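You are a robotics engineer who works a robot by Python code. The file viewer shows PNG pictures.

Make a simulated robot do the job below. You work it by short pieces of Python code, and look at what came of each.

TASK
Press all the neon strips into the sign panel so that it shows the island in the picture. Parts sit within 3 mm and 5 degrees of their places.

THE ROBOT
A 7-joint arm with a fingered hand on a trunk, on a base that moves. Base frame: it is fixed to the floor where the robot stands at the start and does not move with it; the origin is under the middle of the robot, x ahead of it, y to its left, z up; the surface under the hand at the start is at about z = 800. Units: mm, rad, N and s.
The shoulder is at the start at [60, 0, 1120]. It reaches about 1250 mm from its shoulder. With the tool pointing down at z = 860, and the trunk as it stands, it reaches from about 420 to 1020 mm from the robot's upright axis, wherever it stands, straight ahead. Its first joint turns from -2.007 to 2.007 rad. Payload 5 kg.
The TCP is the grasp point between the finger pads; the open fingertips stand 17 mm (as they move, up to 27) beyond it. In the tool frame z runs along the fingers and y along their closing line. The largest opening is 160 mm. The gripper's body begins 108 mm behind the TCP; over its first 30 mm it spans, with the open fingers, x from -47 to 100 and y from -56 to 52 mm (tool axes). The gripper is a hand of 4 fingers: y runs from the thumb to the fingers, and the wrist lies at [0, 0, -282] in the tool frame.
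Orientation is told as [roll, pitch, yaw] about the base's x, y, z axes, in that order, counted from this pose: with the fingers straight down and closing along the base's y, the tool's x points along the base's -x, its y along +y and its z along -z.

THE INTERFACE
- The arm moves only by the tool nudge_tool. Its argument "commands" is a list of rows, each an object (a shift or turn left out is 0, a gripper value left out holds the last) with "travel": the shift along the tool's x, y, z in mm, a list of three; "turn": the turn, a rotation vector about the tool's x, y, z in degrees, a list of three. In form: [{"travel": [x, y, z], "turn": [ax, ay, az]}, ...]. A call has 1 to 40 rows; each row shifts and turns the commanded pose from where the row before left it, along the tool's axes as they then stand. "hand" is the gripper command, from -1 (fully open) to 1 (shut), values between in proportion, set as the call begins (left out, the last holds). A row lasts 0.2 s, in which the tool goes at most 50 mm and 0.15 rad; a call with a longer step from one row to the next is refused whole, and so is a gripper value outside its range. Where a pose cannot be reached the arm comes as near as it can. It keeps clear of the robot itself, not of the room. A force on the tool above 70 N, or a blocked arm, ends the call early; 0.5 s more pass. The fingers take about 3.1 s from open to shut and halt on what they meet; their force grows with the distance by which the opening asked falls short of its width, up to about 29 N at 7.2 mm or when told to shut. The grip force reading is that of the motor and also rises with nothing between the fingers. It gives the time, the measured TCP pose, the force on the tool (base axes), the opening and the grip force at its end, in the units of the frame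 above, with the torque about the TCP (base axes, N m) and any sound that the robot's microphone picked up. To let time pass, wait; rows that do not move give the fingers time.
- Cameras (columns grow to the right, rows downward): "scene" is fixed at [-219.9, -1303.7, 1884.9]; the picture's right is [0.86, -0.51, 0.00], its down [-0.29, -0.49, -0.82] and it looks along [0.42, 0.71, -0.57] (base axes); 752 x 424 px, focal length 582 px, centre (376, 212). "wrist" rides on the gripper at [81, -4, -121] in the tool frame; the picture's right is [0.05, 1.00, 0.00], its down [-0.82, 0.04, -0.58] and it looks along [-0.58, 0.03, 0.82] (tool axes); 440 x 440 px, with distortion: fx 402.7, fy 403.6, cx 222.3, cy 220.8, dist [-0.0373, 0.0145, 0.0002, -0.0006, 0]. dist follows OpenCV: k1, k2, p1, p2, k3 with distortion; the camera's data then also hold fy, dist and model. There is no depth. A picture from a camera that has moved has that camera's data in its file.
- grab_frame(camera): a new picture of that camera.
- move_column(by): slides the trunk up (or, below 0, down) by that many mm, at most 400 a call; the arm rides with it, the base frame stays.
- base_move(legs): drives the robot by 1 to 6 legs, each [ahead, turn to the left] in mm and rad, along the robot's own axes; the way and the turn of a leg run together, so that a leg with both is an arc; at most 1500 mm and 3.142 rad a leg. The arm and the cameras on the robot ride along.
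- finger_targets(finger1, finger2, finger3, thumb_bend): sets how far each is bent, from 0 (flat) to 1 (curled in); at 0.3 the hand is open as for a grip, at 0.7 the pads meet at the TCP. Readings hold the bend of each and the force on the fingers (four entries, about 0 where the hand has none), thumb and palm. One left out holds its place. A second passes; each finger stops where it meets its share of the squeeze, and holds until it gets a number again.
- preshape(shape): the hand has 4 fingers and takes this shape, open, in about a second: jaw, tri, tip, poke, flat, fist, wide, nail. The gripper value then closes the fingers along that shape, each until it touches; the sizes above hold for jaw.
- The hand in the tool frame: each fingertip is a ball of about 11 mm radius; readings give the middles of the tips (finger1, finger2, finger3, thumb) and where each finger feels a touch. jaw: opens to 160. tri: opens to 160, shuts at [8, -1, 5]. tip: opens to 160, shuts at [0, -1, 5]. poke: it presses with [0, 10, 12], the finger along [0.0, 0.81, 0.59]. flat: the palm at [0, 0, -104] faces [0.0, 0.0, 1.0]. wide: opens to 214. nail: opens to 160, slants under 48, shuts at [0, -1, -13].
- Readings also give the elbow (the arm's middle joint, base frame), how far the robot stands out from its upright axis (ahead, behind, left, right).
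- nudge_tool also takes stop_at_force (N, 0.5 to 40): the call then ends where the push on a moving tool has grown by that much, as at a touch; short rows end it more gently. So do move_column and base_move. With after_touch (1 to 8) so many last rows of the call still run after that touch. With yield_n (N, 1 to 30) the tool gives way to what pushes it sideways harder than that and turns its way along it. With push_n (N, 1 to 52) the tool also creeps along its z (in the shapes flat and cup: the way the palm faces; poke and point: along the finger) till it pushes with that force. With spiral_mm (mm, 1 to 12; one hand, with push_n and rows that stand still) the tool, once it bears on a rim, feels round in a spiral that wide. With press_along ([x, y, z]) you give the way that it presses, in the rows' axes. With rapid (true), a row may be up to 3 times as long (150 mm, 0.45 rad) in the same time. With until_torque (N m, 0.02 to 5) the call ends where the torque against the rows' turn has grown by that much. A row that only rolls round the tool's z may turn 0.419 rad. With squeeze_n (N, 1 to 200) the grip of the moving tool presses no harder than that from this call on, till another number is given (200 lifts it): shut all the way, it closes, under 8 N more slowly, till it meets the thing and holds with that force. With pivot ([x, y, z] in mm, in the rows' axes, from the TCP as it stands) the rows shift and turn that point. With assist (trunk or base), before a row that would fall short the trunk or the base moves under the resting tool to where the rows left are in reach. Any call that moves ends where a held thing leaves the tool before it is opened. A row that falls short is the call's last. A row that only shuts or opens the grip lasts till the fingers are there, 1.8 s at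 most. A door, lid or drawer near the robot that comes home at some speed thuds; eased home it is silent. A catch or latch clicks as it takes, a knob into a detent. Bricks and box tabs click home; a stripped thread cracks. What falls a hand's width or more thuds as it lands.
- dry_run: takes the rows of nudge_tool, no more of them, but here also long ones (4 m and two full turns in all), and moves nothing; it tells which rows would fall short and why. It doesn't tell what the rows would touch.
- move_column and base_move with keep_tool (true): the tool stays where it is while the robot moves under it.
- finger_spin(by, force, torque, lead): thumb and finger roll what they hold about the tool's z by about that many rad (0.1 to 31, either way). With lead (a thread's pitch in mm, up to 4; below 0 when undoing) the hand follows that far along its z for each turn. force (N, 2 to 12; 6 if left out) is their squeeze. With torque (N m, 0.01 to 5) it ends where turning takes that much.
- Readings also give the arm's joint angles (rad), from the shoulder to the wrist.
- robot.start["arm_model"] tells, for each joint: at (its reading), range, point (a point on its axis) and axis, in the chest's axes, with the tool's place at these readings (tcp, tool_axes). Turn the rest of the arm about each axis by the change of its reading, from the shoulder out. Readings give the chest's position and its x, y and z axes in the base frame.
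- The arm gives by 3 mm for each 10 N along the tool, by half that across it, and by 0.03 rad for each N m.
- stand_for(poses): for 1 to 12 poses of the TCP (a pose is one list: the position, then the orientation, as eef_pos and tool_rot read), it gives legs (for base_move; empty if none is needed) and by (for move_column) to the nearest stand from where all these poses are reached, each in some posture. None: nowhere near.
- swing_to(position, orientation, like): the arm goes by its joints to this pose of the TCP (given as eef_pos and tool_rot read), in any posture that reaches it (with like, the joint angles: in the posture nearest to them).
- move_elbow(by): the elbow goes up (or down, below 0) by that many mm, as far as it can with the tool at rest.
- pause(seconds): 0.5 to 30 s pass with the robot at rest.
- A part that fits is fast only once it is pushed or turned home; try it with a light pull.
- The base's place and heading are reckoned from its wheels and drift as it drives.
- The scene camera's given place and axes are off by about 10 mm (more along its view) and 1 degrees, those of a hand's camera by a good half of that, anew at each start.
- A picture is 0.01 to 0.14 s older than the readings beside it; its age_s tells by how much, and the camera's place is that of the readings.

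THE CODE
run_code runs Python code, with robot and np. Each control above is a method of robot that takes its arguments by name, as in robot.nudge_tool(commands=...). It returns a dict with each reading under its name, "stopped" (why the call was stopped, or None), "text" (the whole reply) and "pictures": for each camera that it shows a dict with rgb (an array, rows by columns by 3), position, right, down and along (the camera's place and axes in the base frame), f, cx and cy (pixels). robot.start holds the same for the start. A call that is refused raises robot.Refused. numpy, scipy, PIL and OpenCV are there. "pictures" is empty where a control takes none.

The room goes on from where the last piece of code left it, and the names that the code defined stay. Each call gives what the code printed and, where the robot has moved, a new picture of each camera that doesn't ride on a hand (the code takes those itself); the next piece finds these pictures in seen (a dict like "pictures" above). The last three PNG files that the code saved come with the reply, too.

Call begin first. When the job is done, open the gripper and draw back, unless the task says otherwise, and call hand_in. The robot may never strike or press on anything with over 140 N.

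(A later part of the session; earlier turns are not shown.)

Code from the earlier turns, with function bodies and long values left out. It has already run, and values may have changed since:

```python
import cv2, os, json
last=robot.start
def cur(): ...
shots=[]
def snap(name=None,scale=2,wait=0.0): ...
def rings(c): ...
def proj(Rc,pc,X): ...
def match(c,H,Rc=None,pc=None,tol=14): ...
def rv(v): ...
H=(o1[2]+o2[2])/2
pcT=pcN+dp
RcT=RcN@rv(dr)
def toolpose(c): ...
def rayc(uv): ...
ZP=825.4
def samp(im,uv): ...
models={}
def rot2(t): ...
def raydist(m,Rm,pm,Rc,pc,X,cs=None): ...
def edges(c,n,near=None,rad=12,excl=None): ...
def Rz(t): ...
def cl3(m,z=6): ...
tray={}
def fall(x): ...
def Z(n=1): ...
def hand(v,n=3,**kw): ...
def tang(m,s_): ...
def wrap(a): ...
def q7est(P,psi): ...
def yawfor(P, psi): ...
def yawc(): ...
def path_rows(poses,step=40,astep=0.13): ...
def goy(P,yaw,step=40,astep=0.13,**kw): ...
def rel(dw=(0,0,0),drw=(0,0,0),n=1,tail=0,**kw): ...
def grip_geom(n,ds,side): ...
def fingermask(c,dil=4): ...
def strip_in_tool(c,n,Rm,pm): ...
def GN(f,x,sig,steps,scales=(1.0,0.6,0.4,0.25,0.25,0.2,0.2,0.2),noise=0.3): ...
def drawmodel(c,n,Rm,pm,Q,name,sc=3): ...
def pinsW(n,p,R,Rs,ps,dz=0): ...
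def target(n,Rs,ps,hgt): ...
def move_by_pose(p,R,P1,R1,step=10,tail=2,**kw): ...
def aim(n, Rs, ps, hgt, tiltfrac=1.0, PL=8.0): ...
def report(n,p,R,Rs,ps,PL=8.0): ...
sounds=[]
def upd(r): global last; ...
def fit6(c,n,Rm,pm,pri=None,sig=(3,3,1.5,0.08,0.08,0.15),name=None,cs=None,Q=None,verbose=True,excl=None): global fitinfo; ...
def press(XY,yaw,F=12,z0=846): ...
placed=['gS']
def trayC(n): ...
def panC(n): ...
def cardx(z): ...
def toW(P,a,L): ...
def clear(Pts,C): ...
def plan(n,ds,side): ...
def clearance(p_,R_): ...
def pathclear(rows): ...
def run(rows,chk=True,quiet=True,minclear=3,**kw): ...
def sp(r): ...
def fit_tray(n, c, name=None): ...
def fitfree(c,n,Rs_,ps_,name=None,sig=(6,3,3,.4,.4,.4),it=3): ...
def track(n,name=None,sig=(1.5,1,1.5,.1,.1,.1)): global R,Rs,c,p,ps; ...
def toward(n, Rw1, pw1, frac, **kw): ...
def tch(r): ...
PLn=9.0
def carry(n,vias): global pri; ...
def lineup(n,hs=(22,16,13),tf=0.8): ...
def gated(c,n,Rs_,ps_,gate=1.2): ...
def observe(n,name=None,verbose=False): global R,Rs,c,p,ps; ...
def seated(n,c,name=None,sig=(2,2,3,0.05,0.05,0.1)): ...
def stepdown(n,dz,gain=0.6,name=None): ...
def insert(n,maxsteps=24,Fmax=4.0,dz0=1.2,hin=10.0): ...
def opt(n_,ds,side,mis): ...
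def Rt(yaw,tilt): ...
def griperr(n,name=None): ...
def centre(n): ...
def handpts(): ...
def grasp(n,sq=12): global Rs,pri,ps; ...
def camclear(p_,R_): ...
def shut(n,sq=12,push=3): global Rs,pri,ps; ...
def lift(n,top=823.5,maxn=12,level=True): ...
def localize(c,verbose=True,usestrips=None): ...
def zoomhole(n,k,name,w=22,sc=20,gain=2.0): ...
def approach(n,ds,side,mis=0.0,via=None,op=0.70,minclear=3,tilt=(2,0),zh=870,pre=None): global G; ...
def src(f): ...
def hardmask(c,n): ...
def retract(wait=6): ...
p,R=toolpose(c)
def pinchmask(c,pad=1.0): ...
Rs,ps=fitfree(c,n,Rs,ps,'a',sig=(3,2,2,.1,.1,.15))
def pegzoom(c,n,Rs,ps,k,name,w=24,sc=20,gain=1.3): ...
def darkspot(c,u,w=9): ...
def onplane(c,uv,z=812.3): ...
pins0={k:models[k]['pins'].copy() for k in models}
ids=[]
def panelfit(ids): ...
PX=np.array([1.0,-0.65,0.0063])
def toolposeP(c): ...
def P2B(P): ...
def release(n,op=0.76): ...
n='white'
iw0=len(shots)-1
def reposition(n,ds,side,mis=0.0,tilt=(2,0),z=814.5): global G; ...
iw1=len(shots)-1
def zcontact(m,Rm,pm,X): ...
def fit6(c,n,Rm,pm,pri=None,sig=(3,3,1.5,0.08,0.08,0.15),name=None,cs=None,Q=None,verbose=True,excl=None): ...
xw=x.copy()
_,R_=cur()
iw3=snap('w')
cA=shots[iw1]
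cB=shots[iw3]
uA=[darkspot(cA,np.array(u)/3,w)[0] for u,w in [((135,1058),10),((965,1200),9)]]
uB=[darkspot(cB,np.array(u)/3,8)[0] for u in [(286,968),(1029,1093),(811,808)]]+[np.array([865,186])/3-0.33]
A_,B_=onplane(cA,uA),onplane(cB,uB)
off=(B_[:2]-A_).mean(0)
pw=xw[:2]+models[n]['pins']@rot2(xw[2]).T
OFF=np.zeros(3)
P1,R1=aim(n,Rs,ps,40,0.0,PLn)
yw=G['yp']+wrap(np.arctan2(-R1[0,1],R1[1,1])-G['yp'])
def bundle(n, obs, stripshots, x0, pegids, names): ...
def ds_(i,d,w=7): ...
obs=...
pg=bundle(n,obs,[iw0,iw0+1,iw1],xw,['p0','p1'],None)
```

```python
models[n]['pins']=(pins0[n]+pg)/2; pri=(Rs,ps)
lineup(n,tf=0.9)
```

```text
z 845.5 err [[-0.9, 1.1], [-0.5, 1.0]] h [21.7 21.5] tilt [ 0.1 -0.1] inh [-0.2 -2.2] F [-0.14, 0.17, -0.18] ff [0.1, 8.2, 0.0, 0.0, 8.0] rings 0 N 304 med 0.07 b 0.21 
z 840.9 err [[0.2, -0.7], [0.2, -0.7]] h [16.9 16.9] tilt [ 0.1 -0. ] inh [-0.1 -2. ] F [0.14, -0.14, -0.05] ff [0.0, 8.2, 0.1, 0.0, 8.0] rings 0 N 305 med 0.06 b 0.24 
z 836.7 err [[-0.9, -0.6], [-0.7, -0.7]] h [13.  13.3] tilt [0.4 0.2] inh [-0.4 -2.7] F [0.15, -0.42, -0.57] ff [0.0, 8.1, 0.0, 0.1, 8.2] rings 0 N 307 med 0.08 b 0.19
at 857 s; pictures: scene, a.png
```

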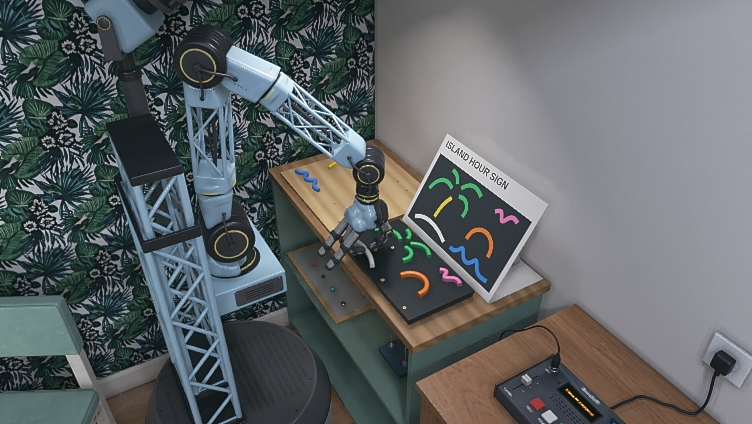

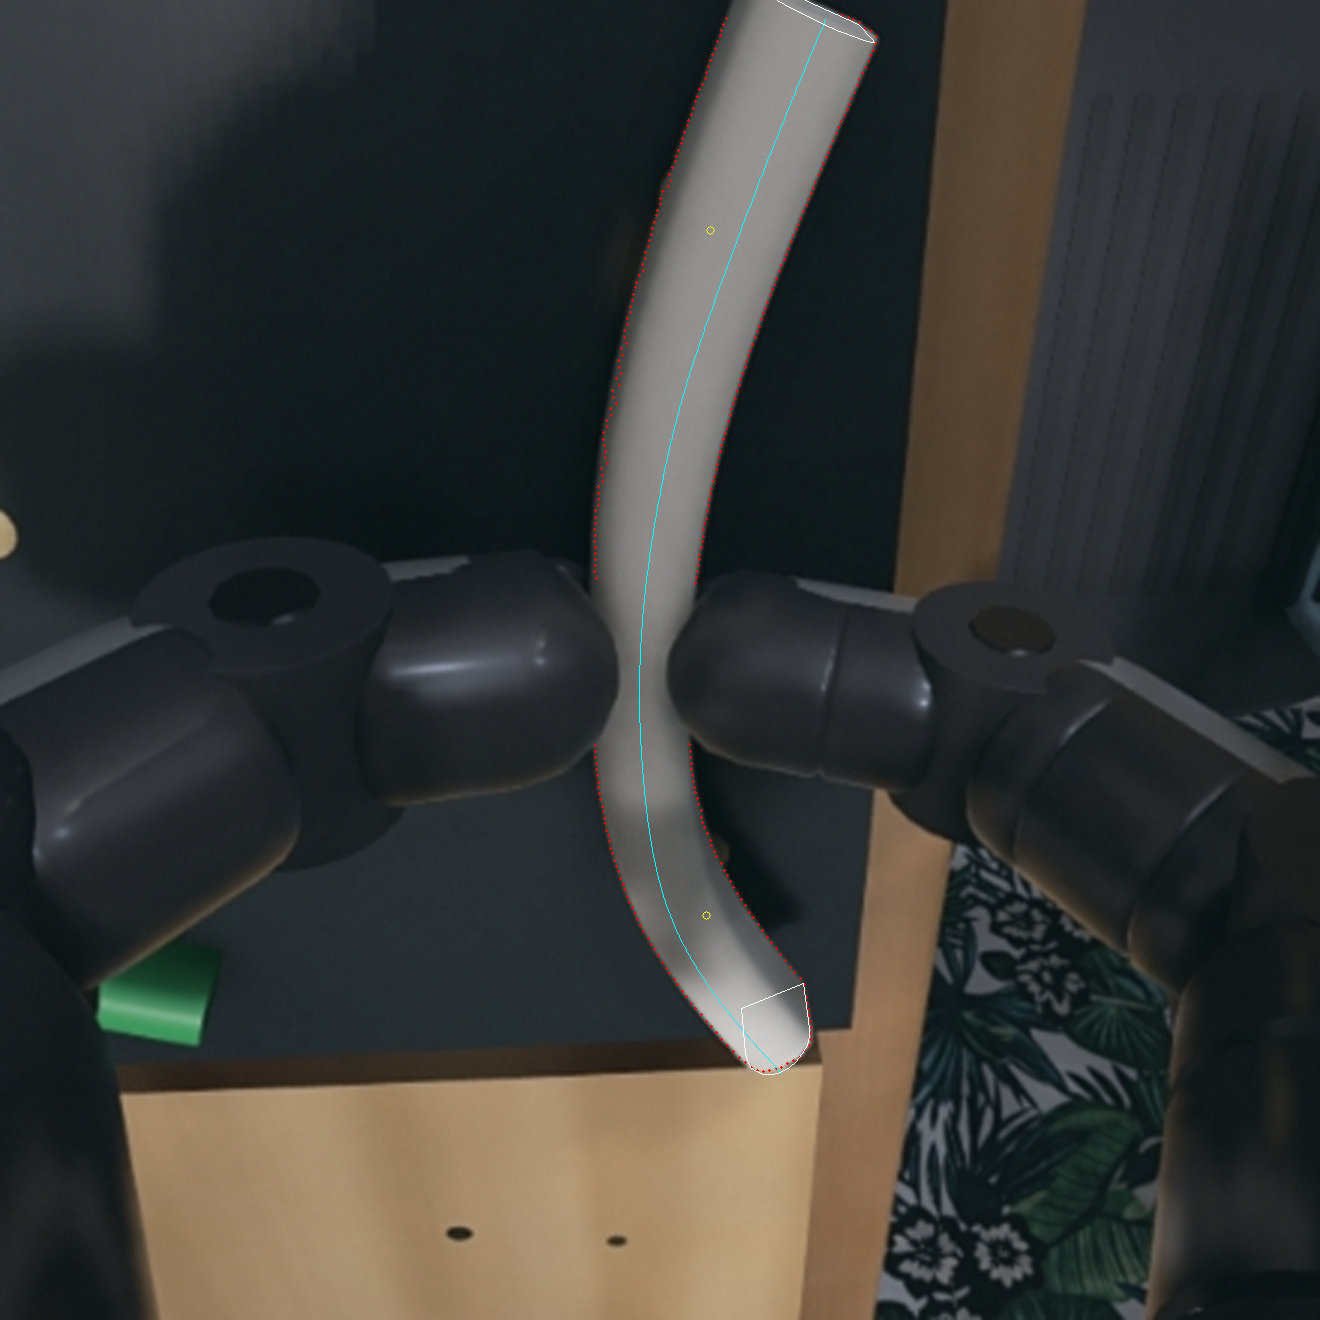

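```python
def lineedge(c,Rc,pc,A,B,out,N=40,ex=None):
    t=np.linspace(0,1,N)[:,None]; P=np.c_[np.array(A)*(1-t)+np.array(B)*t,np.full(N,ZP)]
    ok=((P-pc)@Rc)[:,2]>60; P=P[ok]; u=proj(Rc,pc,P); u2=proj(Rc,pc,P+np.r_[out,0]); u3=proj(Rc,pc,P+np.r_[-out[1],out[0],0])
    tn=u3-u; tn/=np.linalg.norm(tn,axis=1)[:,None]; nn=np.c_[-tn[:,1],tn[:,0]]; nn*=np.sign((nn*(u2-u)).sum(1))[:,None]
    ok=((u>8)&(u<431)).all(1); u,nn=u[ok],nn[ok]
    if ex is not None and len(u): k=~ex[u[:,1].round().astype(int),u[:,0].round().astype(int)]; u,nn=u[k],nn[k]
    if not len(u): return np.zeros((0,2))
    o=np.linspace(-5,5,41); pr=samp(c['rgb'],u[:,None,:]+o[None,:,None]*nn[:,None,:]); f=pr[...,0]-pr[...,2]
    a,b=f[:,:4].mean(1),f[:,-4:].mean(1); good=(b-a>12)&(a<3)
    al=(f-a[:,None])/(b-a+1e-6)[:,None]; k=np.argmax(al>0.5,1).clip(1); i=np.arange(len(k)); t=o[k-1]+(0.5-al[i,k-1])/(al[i,k]-al[i,k-1]+1e-9)*0.25
    return (u+t[:,None]*nn)[good&(np.abs(t)<3.5)]
def backp(Rc,pc,uv,z=ZP):
    d=rayc(uv)@Rc.T; return (pc+d*((z-pc[2])/d[:,2:3]))[:,:2]
FE=[];LE=[]
for i in ids+[len(shots)-4,len(shots)-5]:
    cc=shots[i]; localize(cc); Rc,pc=cc['Rc'],cc['pc']; ex=pinchmask(cc,6)
    q=lineedge(cc,Rc,pc,(351.5,-110),(351.5,-470),(-1,0),90,ex); l=lineedge(cc,Rc,pc,(355,-106),(550,-106),(0,1),60,ex)
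    if len(q)>3: W=backp(Rc,pc,q); FE.append(W); pf=np.polyfit(W[:,1]+200,W[:,0],1); print(' front',len(q),pf.round(4),np.std(W[:,0]-np.polyval(pf,W[:,1]+200)).round(2),W[:,1].min().round(),W[:,1].max().round())
    if len(l)>3: W=backp(Rc,pc,l); LE.append(W); pf=np.polyfit(W[:,0]-400,W[:,1],1); print(' left',len(l),pf.round(4),np.std(W[:,1]-np.polyval(pf,W[:,0]-400)).round(2))
```

```text
loc [1, 2, 4, 3] [] rms 0.04 d [-0.18  0.4   0.06] [ 0.   0.  -0.3] b 0.0 p [ 419.88 -331.24  900.58]
 front 59 [1.300000e-03 3.514848e+02] 0.04 -413.0 -110.0
 left 46 [ 3.900000e-03 -1.053064e+02] 0.48
loc [2, 7, 4, 3] [] rms 0.05 d [ 0.1  -0.02 -0.07] [ 0.1 -0.3  0.8] b 0.0 p [ 408.3  -248.74  901.47]
 front 30 [1.50000e-03 3.51461e+02] 0.04 -304.0 -110.0
 left 42 [ 7.000000e-04 -1.058018e+02] 0.24
loc [3, 7, 4, 1, 0] [] rms 0.05 d [0.15 0.25 0.83] [-1.2 -0.1 -0.6] b 0.0 p [ 400.59 -179.18  908.96]
 front 74 [1.600000e-03 3.513825e+02] 0.07 -470.0 -110.0
loc [7, 4] [] rms 0.03 d [ 0.11 -0.55  0.32] [-0.2 -0.2 -0.6] b 0.0 p [ 383.25 -207.23  865.18]
 front 21 [1.800000e-03 3.514301e+02] 0.04 -264.0 -110.0
 left 23 [ 6.600000e-03 -1.060768e+02] 0.29
loc [7, 4] [] rms 0.03 d [ 0.12 -0.54  0.31] [-0.2 -0.2 -0.6] b 0.0 p [ 383.25 -207.23  865.16]
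 front 21 [1.600000e-03 3.514345e+02] 0.04 -264.0 -110.0
 left 23 [ 6.300000e-03 -1.060654e+02] 0.26
at 857 s; pictures: none, as the robot has not moved
```

```python
c40=shots[len(shots)-4]
TH=np.c_[backp(c40['Rc'],c40['pc'],np.array([darkspot(c40,np.array(u)/3,7)[0] for u in [(477,1134),(623,1148)]]),812.3),[812.3,812.3]]; print(TH)
USETH=True
def localize(c,verbose=True,usestrips=None):
    c.pop('Rc',None); c.pop('pc',None)
    p,R=toolposeP(c); c['rings']=rings(c); Rc,pc=R@RcT,p+R@pcT; mm=match(c,H,Rc,pc,tol=5)
    mm=[a for a in mm if np.linalg.norm(proj(Rc,pc,H[a[0]])[0]-a[1])<8]; c['m']=mm
    Hs=H[[a[0] for a in mm]]; uv=np.array([a[1] for a in mm]); S_=[]
    if usestrips or (usestrips is None and len(mm)<2):
        ex=pinchmask(c)
        for k in placed:
            if k=='white': continue
            m=models[k]; pm=np.r_[m['o'],ZP]; near=proj(Rc,pc,cl3(m,8)+pm)
            if (((cl3(m,8)+pm-pc)@Rc)[:,2]<60).any() or ((near>0)&(near<440)).all(1).mean()<0.1: continue
            Q=edges(c,k,near,excl=ex)
            if len(Q)<15: continue
            X=rayc(Q); X=X[np.abs(raydist(m,np.eye(3),pm,Rc,pc,X))<1.5]
            if len(X)>15: S_.append((k,m,pm,X))
    q=lineedge(c,Rc,pc,(351.6,-110),(351.0,-470),(-1,0),120,pinchmask(c,8))
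    if len(q): W=backp(Rc,pc,q); r_=W[:,0]-351.44-0.0016*(W[:,1]+200); q=q[np.abs(r_-np.median(r_))<0.8]
    if len(q)<6: q=[]
    T_=[];tu=[]
    if USETH:
        for t in TH:
            u=proj(Rc,pc,t)[0]
            if ((t-pc)@Rc)[2]>60 and (u>12).all() and (u<428).all() and not pinchmask(c,6)[int(u[1]),int(u[0])]:
                u2,a=darkspot(c,u,8)
                if np.linalg.norm(u2-u)<3.5 and 8<a<70: T_.append(t); tu.append(u2)
    if len(mm)==0 and not S_ and not len(q):
        print('no landmarks'); c['tp']=(p,R); return p,R
    def pose(x): return p+x[:3],rv(x[3:6])@R
    def f(x):
        p1,R1=pose(x); Rc,pc=R1@RcT,p1+R1@pcT
        a=[(proj(Rc,pc,Hs)-uv).ravel()] if len(mm) else []
        if len(q): W=backp(Rc,pc,q); a.append(0.7*(W[:,0]-351.44-0.0016*(W[:,1]+200)))
        if T_: a.append(0.7*(proj(Rc,pc,np.array(T_))-np.array(tu)).ravel())
        return np.concatenate(a+[0.25*(raydist(m,np.eye(3),pm,Rc,pc,X)-x[6]) for k,m,pm,X in S_])
    x,res,sd=GN(f,np.zeros(7),[.6,.6,.6,.0015,.0015,.002,0.2],[.1,.1,.1,.001,.001,.001,.05],scales=(3,1,0.5,0.4) if not S_ else (2,1,0.5,0.3,0.2,0.15),noise=0.15)
    p1,R1=pose(x); c['Rc']=R1@RcT; c['pc']=p1+R1@pcT; c['tp']=(p1,R1)
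    if verbose: print('loc',[a[0] for a in mm],[(k,len(X)) for k,_,_,X in S_],'edge',len(q),'th',len(T_),'rms',np.sqrt(np.mean(res**2)).round(2),'d',x[:3].round(2),(x[3:6]*1000).round(1),'sd',sd[:3].round(2),'b',x[6].round(2),'p',p1.round(2))
    return p1,R1
for i in range(len(shots)-4,len(shots)): localize(shots[i],usestrips=True)
observe(n,'a',verbose=True)
```

```text
[[434.66816562 -19.87651877 812.3       ]
 [398.75914852 -13.13607376 812.3       ]]
loc [7, 4] [] edge 24 th 2 rms 0.03 d [ 0.12 -0.54  0.31] [-0.1 -0.2 -0.6] sd [0.08 0.08 0.12] b 0.0 p [ 383.25 -207.23  865.16]
loc [] [('gL', 27)] edge 26 th 2 rms 0.04 d [ 0.15  0.27 -0.04] [ 0.6 -0.2  1. ] sd [0.08 0.38 0.25] b -0.08 p [ 382.72 -204.64  845.29]
loc [] [('gL', 37)] edge 28 th 2 rms 0.05 d [ 0.36  0.12 -0.01] [-0.  -0.3  0. ] sd [0.08 0.36 0.23] b -0.06 p [ 383.53 -206.45  840.78]
loc [] [('gL', 37)] edge 29 th 2 rms 0.04 d [0.04 0.8  0.71] [ 0.7 -0.4  0.4] sd [0.07 0.34 0.23] b -0.09 p [ 382.6  -206.12  836.6 ]
loc [] [('gL', 37)] edge 29 th 2 rms 0.05 d [0.05 0.76 0.74] [ 0.7 -0.4  0.5] sd [0.07 0.34 0.23] b -0.09 p [ 382.61 -206.16  836.62]
white N 308 med 0.06 bias 0.23 d [ 0.03  0.03 -0.13] [-0.5 -0.  -0. ] sd [0.15 0.03 0.32] [0.3 0.2 0.1] up [-0.018  0.037 -0.999] pins [[-53.2, 9.0, -0.2], [45.1, 3.3, -2.2]]
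z 836.6 err [[-0.6, -0.4], [-0.5, -0.4]] h [12.7 12.7] tilt [ 0.2 -0. ] inh [-0.2 -2.2] F [0.15, -0.42, -0.57] ff [0.0, 8.1, 0.0, 0.1, 8.2] rings 0 N 308 med 0.06 b 0.23
at 857 s; pictures: a.png
```

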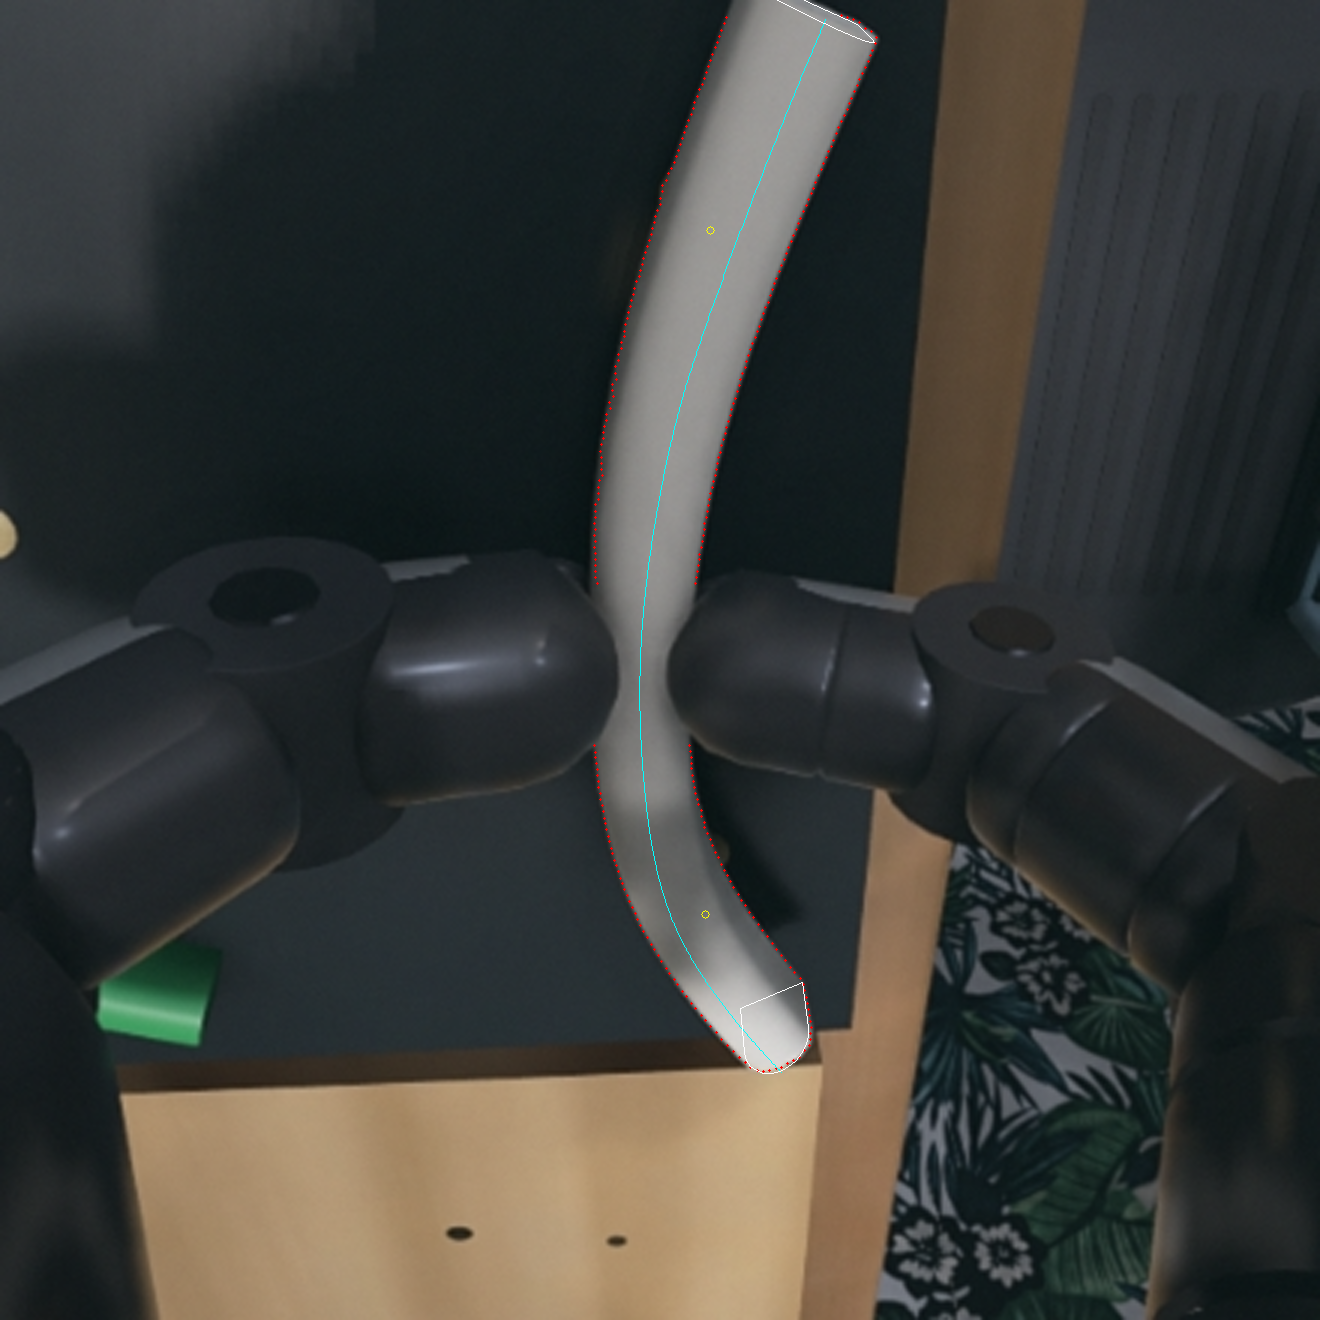

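```python
def insert2(n,maxsteps=24,Fmax=4.0,hin=7.2):
    hh=H[list(models[n]['holes'])]; ns=len(sounds)
    for k in range(maxsteps):
        e=pinsW(n,p,R,Rs,ps,-PLn)-hh-OFF; b=(pinsW(n,p,R,Rs,ps)-hh)[:,2]; F=np.array(last['mean force']); ff=last['finger forces']
        Fz=F[2]-ff[0]-ff[2]; up=R@Rs[:,2]; tl=np.degrees(np.linalg.norm(up[:2]))
        if len(sounds)>ns: print('sound',sounds[ns:]); return True
        if Fz>Fmax or (Fz>1.8 and b.max()>6.0) or tl>3.5 or last['stopped']: print('halt',Fz,tl); return False
        if b.max()>hin and Fz<0.8 and b.min()>hin-1.2:
            err=np.abs(e[:,:2]).max(); dz=1.3 if b.min()>10.0 else 1.0 if err<0.55 else 0.2
            stepdown(n,dz,gain=0.5,name='a')
        else:
            d=np.clip(F*0.2,-0.5,0.5)*(np.abs(F)>0.5); d[2]=-1.2 if Fz<0.8 else -0.6; w=np.zeros(3)
            if tl>1.0: w=0.6*np.cross(up,[0,0,1.]); mid=pinsW(n,p,R,Rs,ps,-4).mean(0); d=d+np.cross(w,p-mid)
            rel(d,w,n=2,tail=4); observe(n,'a')
    return False
insert2(n,maxsteps=22)
```

```text
z 835.7 err [[-0.1, 0.5], [0.1, 0.5]] h [11.9 12.3] tilt [0.5 0.2] inh [-0.4 -2.7] F [0.02, -0.24, -0.18] ff [0.0, 8.1, 0.1, 0.1, 8.0] rings 0 N 304 med 0.08 b 0.19 
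z 834.1 err [[-0.2, 1.1], [0.0, 1.1]] h [10.5 10.7] tilt [0.4 0.1] inh [-0.5 -2.6] F [-0.31, -0.07, -0.48] ff [0.1, 8.2, 0.0, 0.0, 8.0] rings 0 N 307 med 0.08 b 0.18 
z 832.6 err [[0.6, -0.2], [0.7, -0.2]] h [8.7 8.7] tilt [ 0.3 -0. ] inh [-0.3 -2.2] F [0.19, 0.26, -0.13] ff [0.0, 8.0, 0.0, 0.0, 8.0] rings 0 N 306 med 0.08 b 0.20 
z 832.2 err [[-0.8, -0.5], [-0.8, -0.5]] h [8.4 8.1] tilt [ 0.5 -0.1] inh [-0.3 -2. ] F [0.08, -0.02, -0.6] ff [0.1, 8.2, 0.0, 0.0, 8.0] rings 0 N 300 med 0.09 b 0.19 
z 832.2 err [[-0.2, 0.4], [-0.1, 0.4]] h [8.3 8.3] tilt [ 0.5 -0. ] inh [-0.3 -2.2] F [-0.15, -0.05, -0.4] ff [0.0, 8.1, 0.0, 0.1, 7.9] rings 0 N 308 med 0.08 b 0.21 
z 831.0 err [[0.7, -0.4], [0.7, -0.5]] h [7.3 8.2] tilt [0.5 0.5] inh [-0.5 -3.3] F [-0.18, 0.2, -0.32] ff [0.1, 8.3, 0.0, 0.1, 7.9] rings 0 N 306 med 0.09 b 0.13 
z 831.0 err [[-1.1, -0.3], [-0.0, -0.3]] h [6.9 7.3] tilt [0.5 0.2] inh [-0.1 -2.4] F [0.44, 0.63, -0.02] ff [0.0, 8.2, 0.1, 0.1, 8.8] rings 0 N 304 med 0.10 b 0.16 
z 830.7 err [[-1.1, -0.2], [-0.9, -0.2]] h [6.7 7.9] tilt [2.3 0.6] inh [-0.1 -3.2] F [-0.04, 0.27, -0.16] ff [0.0, 8.2, 0.1, 0.1, 8.6] rings 0 N 295 med 0.15 b 0.03 
z 830.6 err [[1.1, 0.3], [0.4, 0.3]] h [7.  7.3] tilt [0.9 0.1] inh [-0.6 -2.7] F [-0.22, 0.09, -0.46] ff [0.0, 8.6, 0.1, 0.1, 7.7] rings 0 N 302 med 0.09 b 0.14 
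z 830.6 err [[-0.6, 0.1], [-0.3, 0.1]] h [6.5 7.6] tilt [2.3 0.6] inh [-0. -3.] F [-0.11, -0.54, -0.49] ff [0.0, 8.2, 0.0, 0.1, 8.3] rings 0 N 292 med 0.14 b 0.05 
z 830.4 err [[-0.2, 0.0], [-0.2, -0.0]] h [6.8 7.7] tilt [1.3 0.5] inh [-0.5 -3.4] F [0.52, -0.11, -0.32] ff [0.0, 8.2, 0.0, 0.0, 8.2] rings 0 N 291 med 0.13 b -0.06 
z 830.3 err [[0.8, 0.1], [0.5, 0.0]] h [6.6 6.7] tilt [0.3 0.1] inh [-0.5 -2.4] F [-0.43, 0.26, 0.02] ff [0.0, 8.3, 0.0, 0.1, 8.1] rings 0 N 305 med 0.08 b 0.14 
z 829.2 err [[0.3, 0.0], [0.3, 0.0]] h [6.1 5.8] tilt [ 1.2 -0.2] inh [-1.1 -2.7] F [-0.1, -0.34, 0.6] ff [0.1, 8.7, 0.1, 0.0, 8.0] rings 0 N 303 med 0.10 b 0.10 
z 827.1 err [[-0.8, 0.5], [-0.6, 0.5]] h [3.8 3.8] tilt [ 4.  -0.1] inh [-1.1 -2.6] F [-0.49, -0.01, 0.28] ff [0.0, 9.1, 0.1, 0.0, 7.7] rings 0 N 291 med 0.15 b 0.04 
halt 0.18000000000000002 3.968487960211034
at 875 s; pictures: scene, a.png
```

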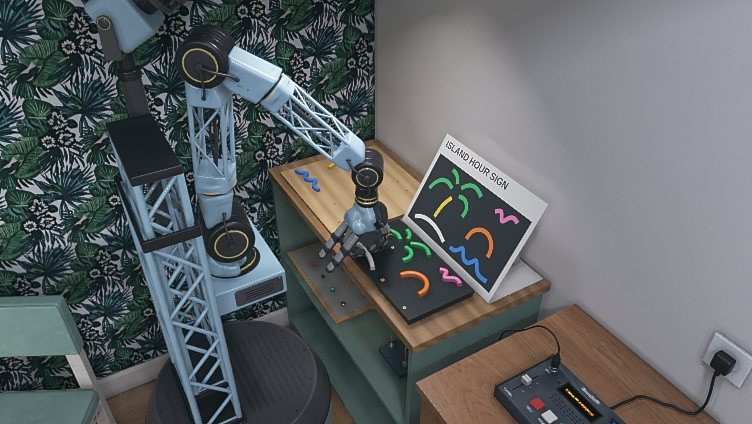

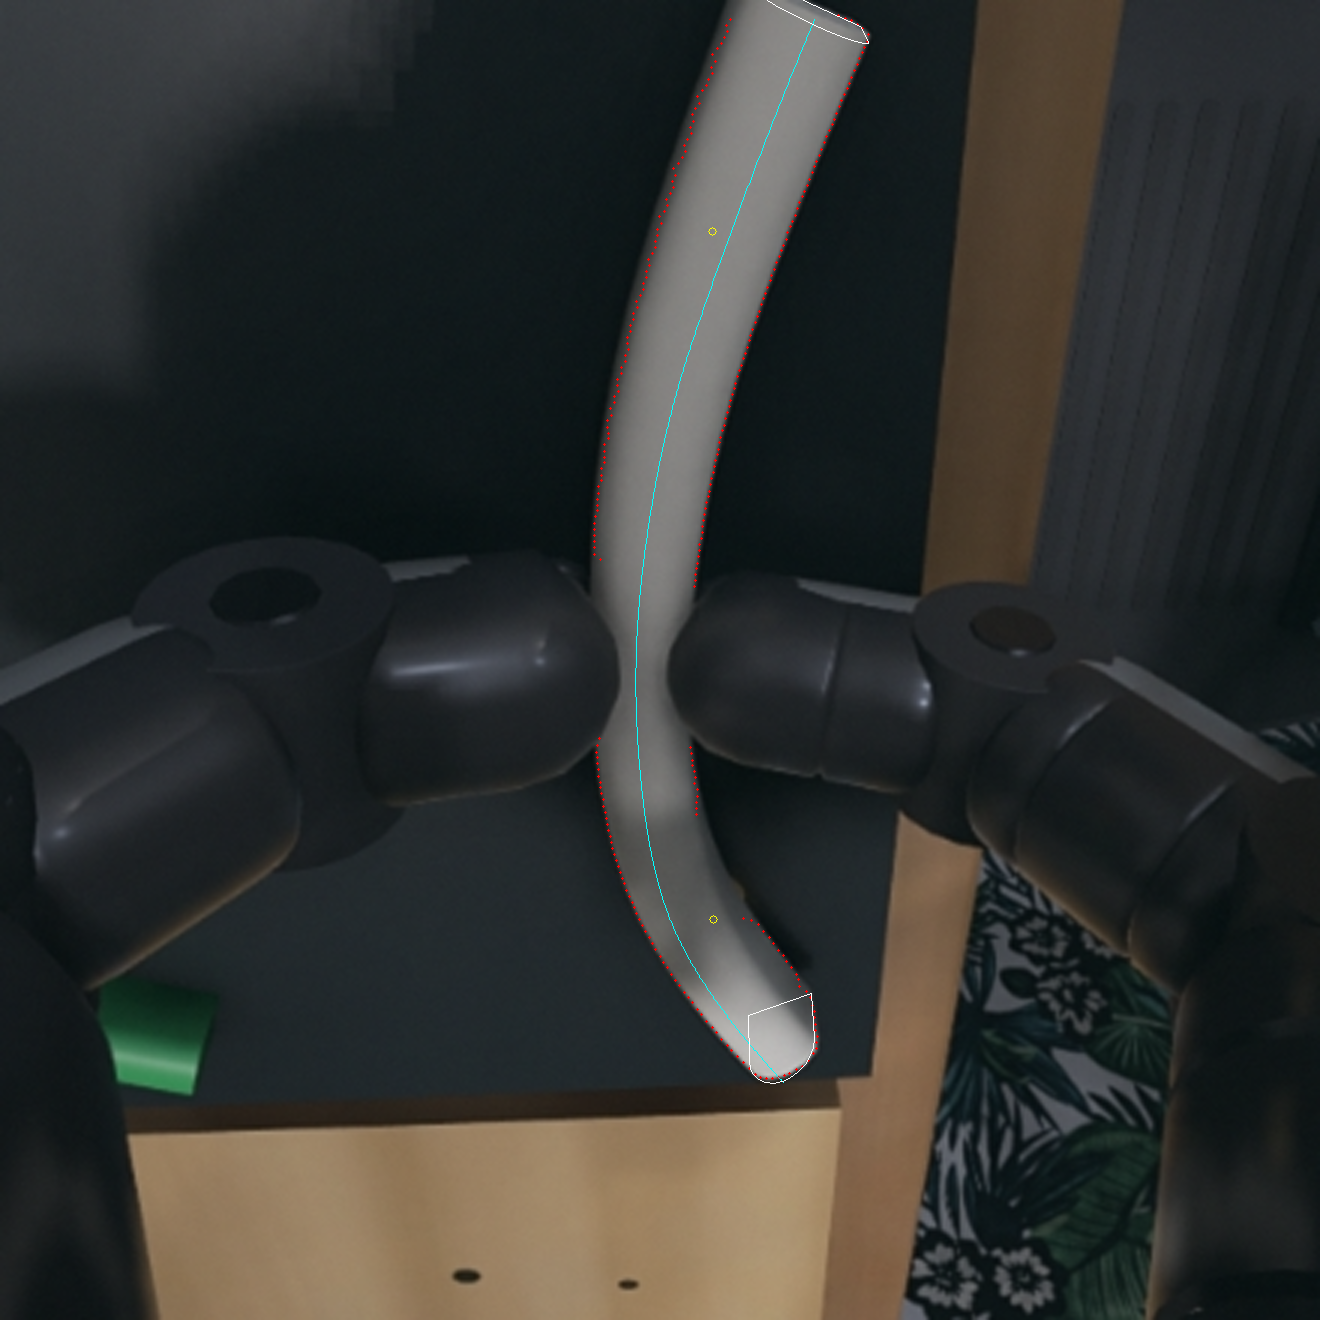

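```python
_hm1=hardmask; WT=160
def hardmask(c,n):
    if n=='white':
        im=cv2.GaussianBlur(c['rgb'].astype(np.float32),(0,0),0.6); R,G,B=im[...,0],im[...,1],im[...,2]; S=R+G+B+6
        return (np.abs(R-B)/S<0.055)&(S>WT)
    return _hm1(c,n)
observe(n,'a'); insert(n,maxsteps=7,hin=9.2); print(sounds[-2:],tch(last))
```

```text
z 827.1 err [[0.1, 0.7], [0.3, 0.7]] h [3.6 2.4] tilt [ 0.5 -0.7] inh [-1.  -1.2] F [-0.49, -0.01, 0.28] ff [0.0, 9.1, 0.1, 0.0, 7.7] rings 0 N 312 med 0.06 b 0.21 
z 825.7 err [[0.2, 0.5], [0.3, 0.5]] h [2.  1.1] tilt [ 0.4 -0.5] inh [-0.8 -1.2] F [-0.38, -0.23, 0.13] ff [0.1, 8.8, 0.1, 0.0, 8.0] rings 0 N 311 med 0.07 b 0.19 
z 824.3 err [[-0.3, 0.3], [-0.2, 0.3]] h [-0.4  0.6] tilt [0.4 0.5] inh [ 0.2 -2.3] F [0.73, -0.84, 0.27] ff [0.0, 8.3, 0.1, 0.1, 9.3] rings 0 N 307 med 0.07 b 0.16 
   >> heard: snap
z 824.2 err [[-0.0, 0.1], [-0.0, 0.1]] h [-0.3  0.5] tilt [0.8 0.5] inh [ 0.1 -2.2] F [1.1, -0.67, 2.93] ff [0.0, 9.5, 0.1, 0.0, 10.3] rings 0 N 308 med 0.07 b 0.19 
z 823.9 err [[-0.0, 0.1], [-0.0, 0.1]] h [-0.4  0.3] tilt [0.7 0.4] inh [-0.2 -2.3] F [-0.18, 0.16, 5.63] ff [0.0, 11.4, 0.0, 0.1, 11.0] rings 0 N 308 med 0.06 b 0.20 
force 5.63
[(779.9, 'heard: snap'), (879.0, 'heard: snap')]  [-, [-1.5, 3.1, -8.4], -, [0.2, -7.6, -8.8]]
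at 880 s; pictures: scene, a.png
```

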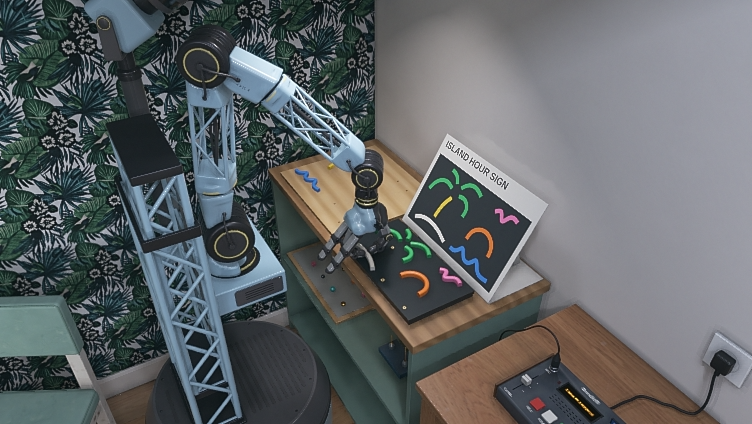

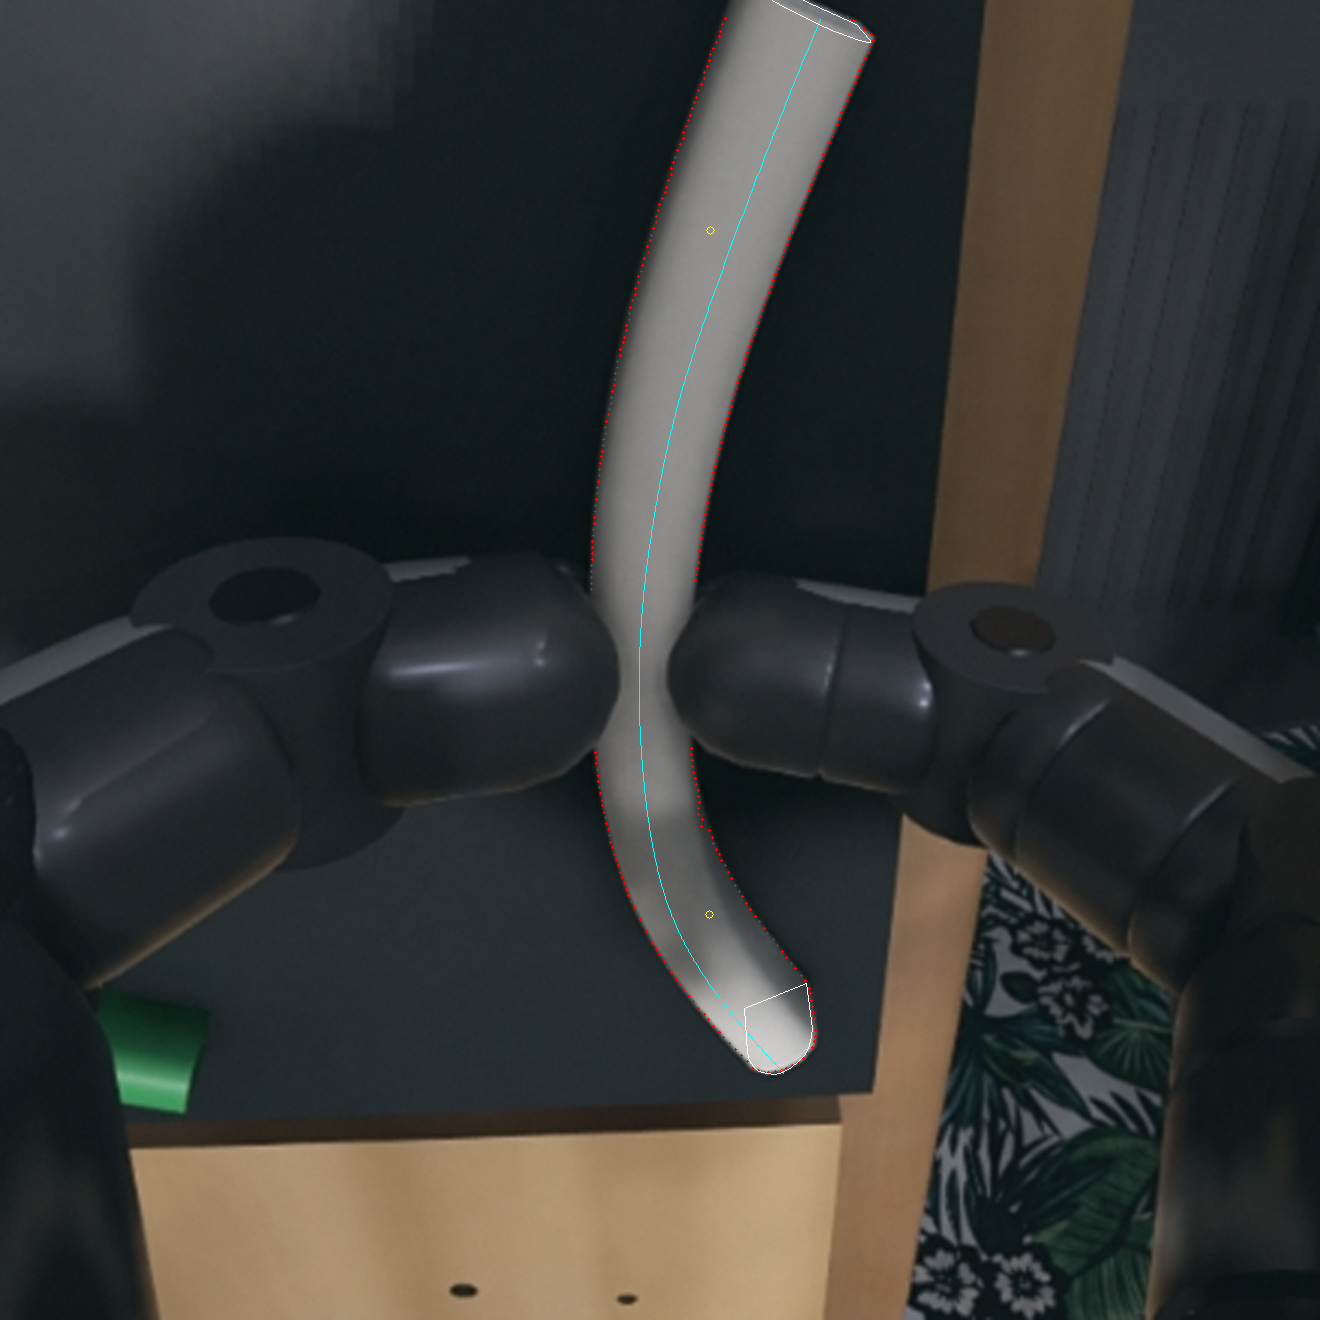

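```python
release(n)
for side in (0,1):
    for ds in (-9,-6,-3,0,3,6): plan('yellow',ds,side); opt('yellow',ds,side,0)
print(models['yellow']['L'],models['yellow']['pins'],models['yellow']['o'])
```

```text
unloaded [-2.24, 1.43, -0.58]
open 19.3 [0.0, 0.0, 0.0, 0.0, 0.1, 0.1] [-0.71, 0.45, 0.2]
t 887.9 pos [385.0, -208.3, 850.8] rot [0.028, -0.014, 1.492] F [0.0, -0.6, 0.1] T [-0.04, 0.0, 0.01] gap 19.1 ff 0.1 stop None
loc [7] [('gL', 36)] edge 29 th 2 rms 0.04 d [-0.05  0.03 -0.05] [-0.2 -0.1 -0.1] sd [0.07 0.09 0.11] b -0.01 p [ 385.   -207.31  851.22]
white base - socket [[0.2, -0.3, 0.2], [-0.0, -0.3, 1.3]] tilt [0.6 0.6] 314
yellow ds-9 s0 pick q7 -1.42 place q7 -1.86 | tray: LWALL-3 | panel: pinch:
yellow -9 0 0 q7 -1.42 -1.86 pick {'lwall': -5} [[514.0, 416.0], [459.0, 392.0]] place {} [[489.0, -88.0], [431.0, -75.0]] com [-9. -2.] pins [[17.0, -1.0], [-34.0, -5.0]]
yellow ds-6 s0 pick q7 -1.40 place q7 -1.84 | tray: LWALL-5 | panel: pinch:
yellow -6 0 0 q7 -1.40 -1.84 pick {'lwall': -6} [[520.0, 417.0], [464.0, 395.0]] place {} [[494.0, -89.0], [436.0, -76.0]] com [-6. -2.] pins [[20.0, -1.0], [-31.0, -4.0]]
yellow ds-3 s0 pick q7 -1.38 place q7 -1.82 | tray: LWALL-6 | panel: pinch:
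yellow -3 0 0 q7 -1.38 -1.82 pick {'lwall': -8} [[525.0, 418.0], [469.0, 398.0]] place {} [[500.0, -91.0], [442.0, -77.0]] com [-3. -2.] pins [[23.0, -2.0], [-28.0, -4.0]]
yellow ds+0 s0 pick q7 -1.36 place q7 -1.79 | tray: LWALL-7 | panel: pinch:
yellow 0 0 0 q7 -1.36 -1.79 pick {'lwall': -9} [[531.0, 420.0], [474.0, 400.0]] place {} [[505.0, -94.0], [448.0, -77.0]] com [ 0. -2.] pins [[26.0, -2.0], [-25.0, -3.0]]
yellow ds+3 s0 pick q7 -1.33 place q7 -1.77 | tray: LWALL-9 | panel: pinch:
yellow 3 0 0 q7 -1.33 -1.77 pick {'lwall': -10} [[537.0, 421.0], [479.0, 403.0]] place {} [[511.0, -96.0], [453.0, -78.0]] com [ 3. -2.] pins [[28.0, -3.0], [-23.0, -2.0]]
yellow ds+6 s0 pick q7 -1.31 place q7 -1.74 | tray: LWALL-10 | panel: pinch:
yellow 6 0 0 q7 -1.31 -1.74 pick {'lwall': -11} [[543.0, 422.0], [485.0, 405.0]] place {} [[517.0, -99.0], [460.0, -80.0]] com [ 6. -2.] pins [[31.0, -4.0], [-20.0, -2.0]]
yellow ds-9 s1 pick q7 1.72 place q7 1.28 | tray: | panel:blue-10,orange-11 pinch:
yellow -9 1 0 q7 1.72 1.28 pick {} [[554.0, 164.0], [610.0, 187.0]] place {} [[380.0, -318.0], [438.0, -330.0]] com [9. 2.] pins [[-17.0, 1.0], [34.0, 5.0]]
yellow ds-6 s1 pick q7 1.74 place q7 1.30 | tray: | panel:blue-9,orange-12 pinch:
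yellow -6 1 0 q7 1.74 1.30 pick {} [[555.0, 164.0], [611.0, 186.0]] place {} [[380.0, -318.0], [439.0, -331.0]] com [6. 2.] pins [[-20.0, 1.0], [31.0, 4.0]]
yellow ds-3 s1 pick q7 1.76 place q7 1.33 | tray: | panel:blue-9,orange-12 pinch:
yellow -3 1 0 q7 1.76 1.33 pick {} [[555.0, 165.0], [611.0, 186.0]] place {} [[381.0, -317.0], [439.0, -332.0]] com [3. 2.] pins [[-23.0, 2.0], [28.0, 4.0]]
yellow ds+0 s1 pick q7 1.79 place q7 1.35 | tray: | panel:blue-8,orange-13 pinch:
yellow 0 1 0 q7 1.79 1.35 pick {} [[555.0, 166.0], [611.0, 185.0]] place {} [[381.0, -316.0], [439.0, -332.0]] com [-0.  2.] pins [[-26.0, 2.0], [25.0, 3.0]]
yellow ds+3 s1 pick q7 1.81 place q7 1.38 | tray: | panel:blue-8,orange-14 pinch:
yellow 3 1 0 q7 1.81 1.38 pick {} [[554.0, 166.0], [611.0, 184.0]] place {} [[381.0, -316.0], [438.0, -333.0]] com [-3.  2.] pins [[-28.0, 3.0], [23.0, 2.0]]
yellow ds+6 s1 pick q7 1.83 place q7 1.40 | tray: | panel:blue-7,orange-15 pinch:
yellow 6 1 0 q7 1.83 1.40 pick {} [[554.0, 167.0], [611.0, 184.0]] place {} [[381.0, -315.0], [438.0, -334.0]] com [-6.  2.] pins [[-31.0, 4.0], [20.0, 2.0]]
76.78305412346822 [[-24.4554168    7.21242763]
 [ 24.4554168   -7.21242763]] [ 442.41636885 -207.38101265]
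at 889 s; pictures: scene, c.png
```

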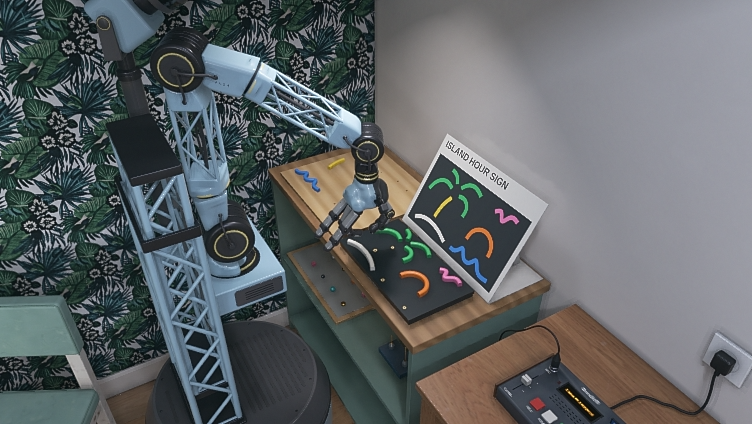

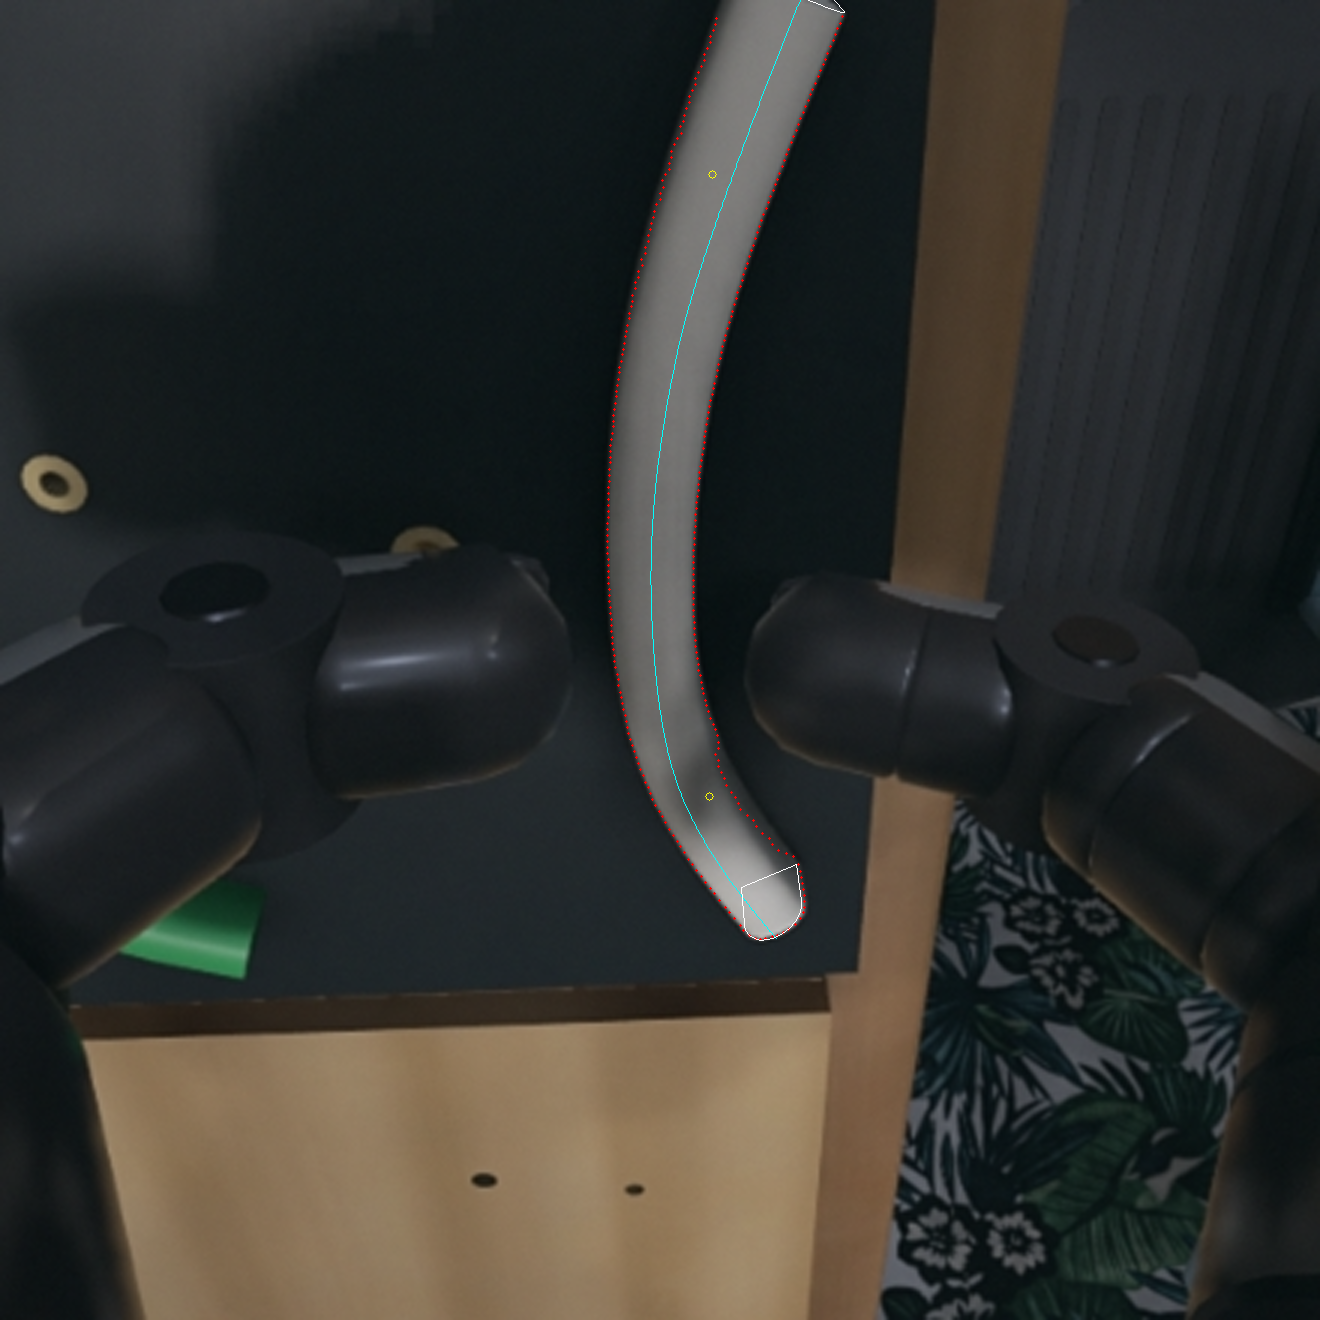

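```python
n='yellow'
g,Pt,yt,Pp,yp=grip_geom(n,-1,0); print(Pt,yt,Pp,yp)
goy((430,-100,915),-3.6); goy((470,60,915),-1.0); goy((520,220,900),yt)
hand(0.72,n=3); upd(robot.finger_targets(finger1=0.19,finger3=0.19)); r=upd(robot.pause(seconds=6)); print(r['fingertips'],r['bend'])
print(clearance(np.r_[Pt,811],Rt(yt,(2,0))),[ (Rt(yt,(2,0))@np.array(t)+np.r_[Pt,811]).round(1) for t in r['fingertips']])
c=shots[snap()]; x,_,_=fit_tray(n,c,'a'); print(x,tray[n][1],fitinfo['med'],fitinfo['N'])
```

```text
[541.81296463 292.44400914] 0.3379991309114646 [ 442.30094351 -204.70979384] -0.2635153793169991
[[30.2, 114.6, -5.9], [-0.7, 21.9, -12.4], [-30.0, 105.2, 0.1], [-0.4, -23.9, -14.2]] [0.09, 0.7, 0.19, 0.55]
{'wall': np.float64(148.53512805416483), 'lwall': np.float64(10.236945638961174), 'card': np.float64(312.82131117736435)} [array([475.4, 390.3, 820.9]), array([535.4, 312.9, 824.2]), array([535.3, 401.6, 814.6]), array([550.3, 269.6, 824.4])]
[542.97195691 290.09006933   0.606839  ] [543.41975129 290.30696221   0.60151451] 0.06254310164387089 88
at 907 s; pictures: scene, a.png
```

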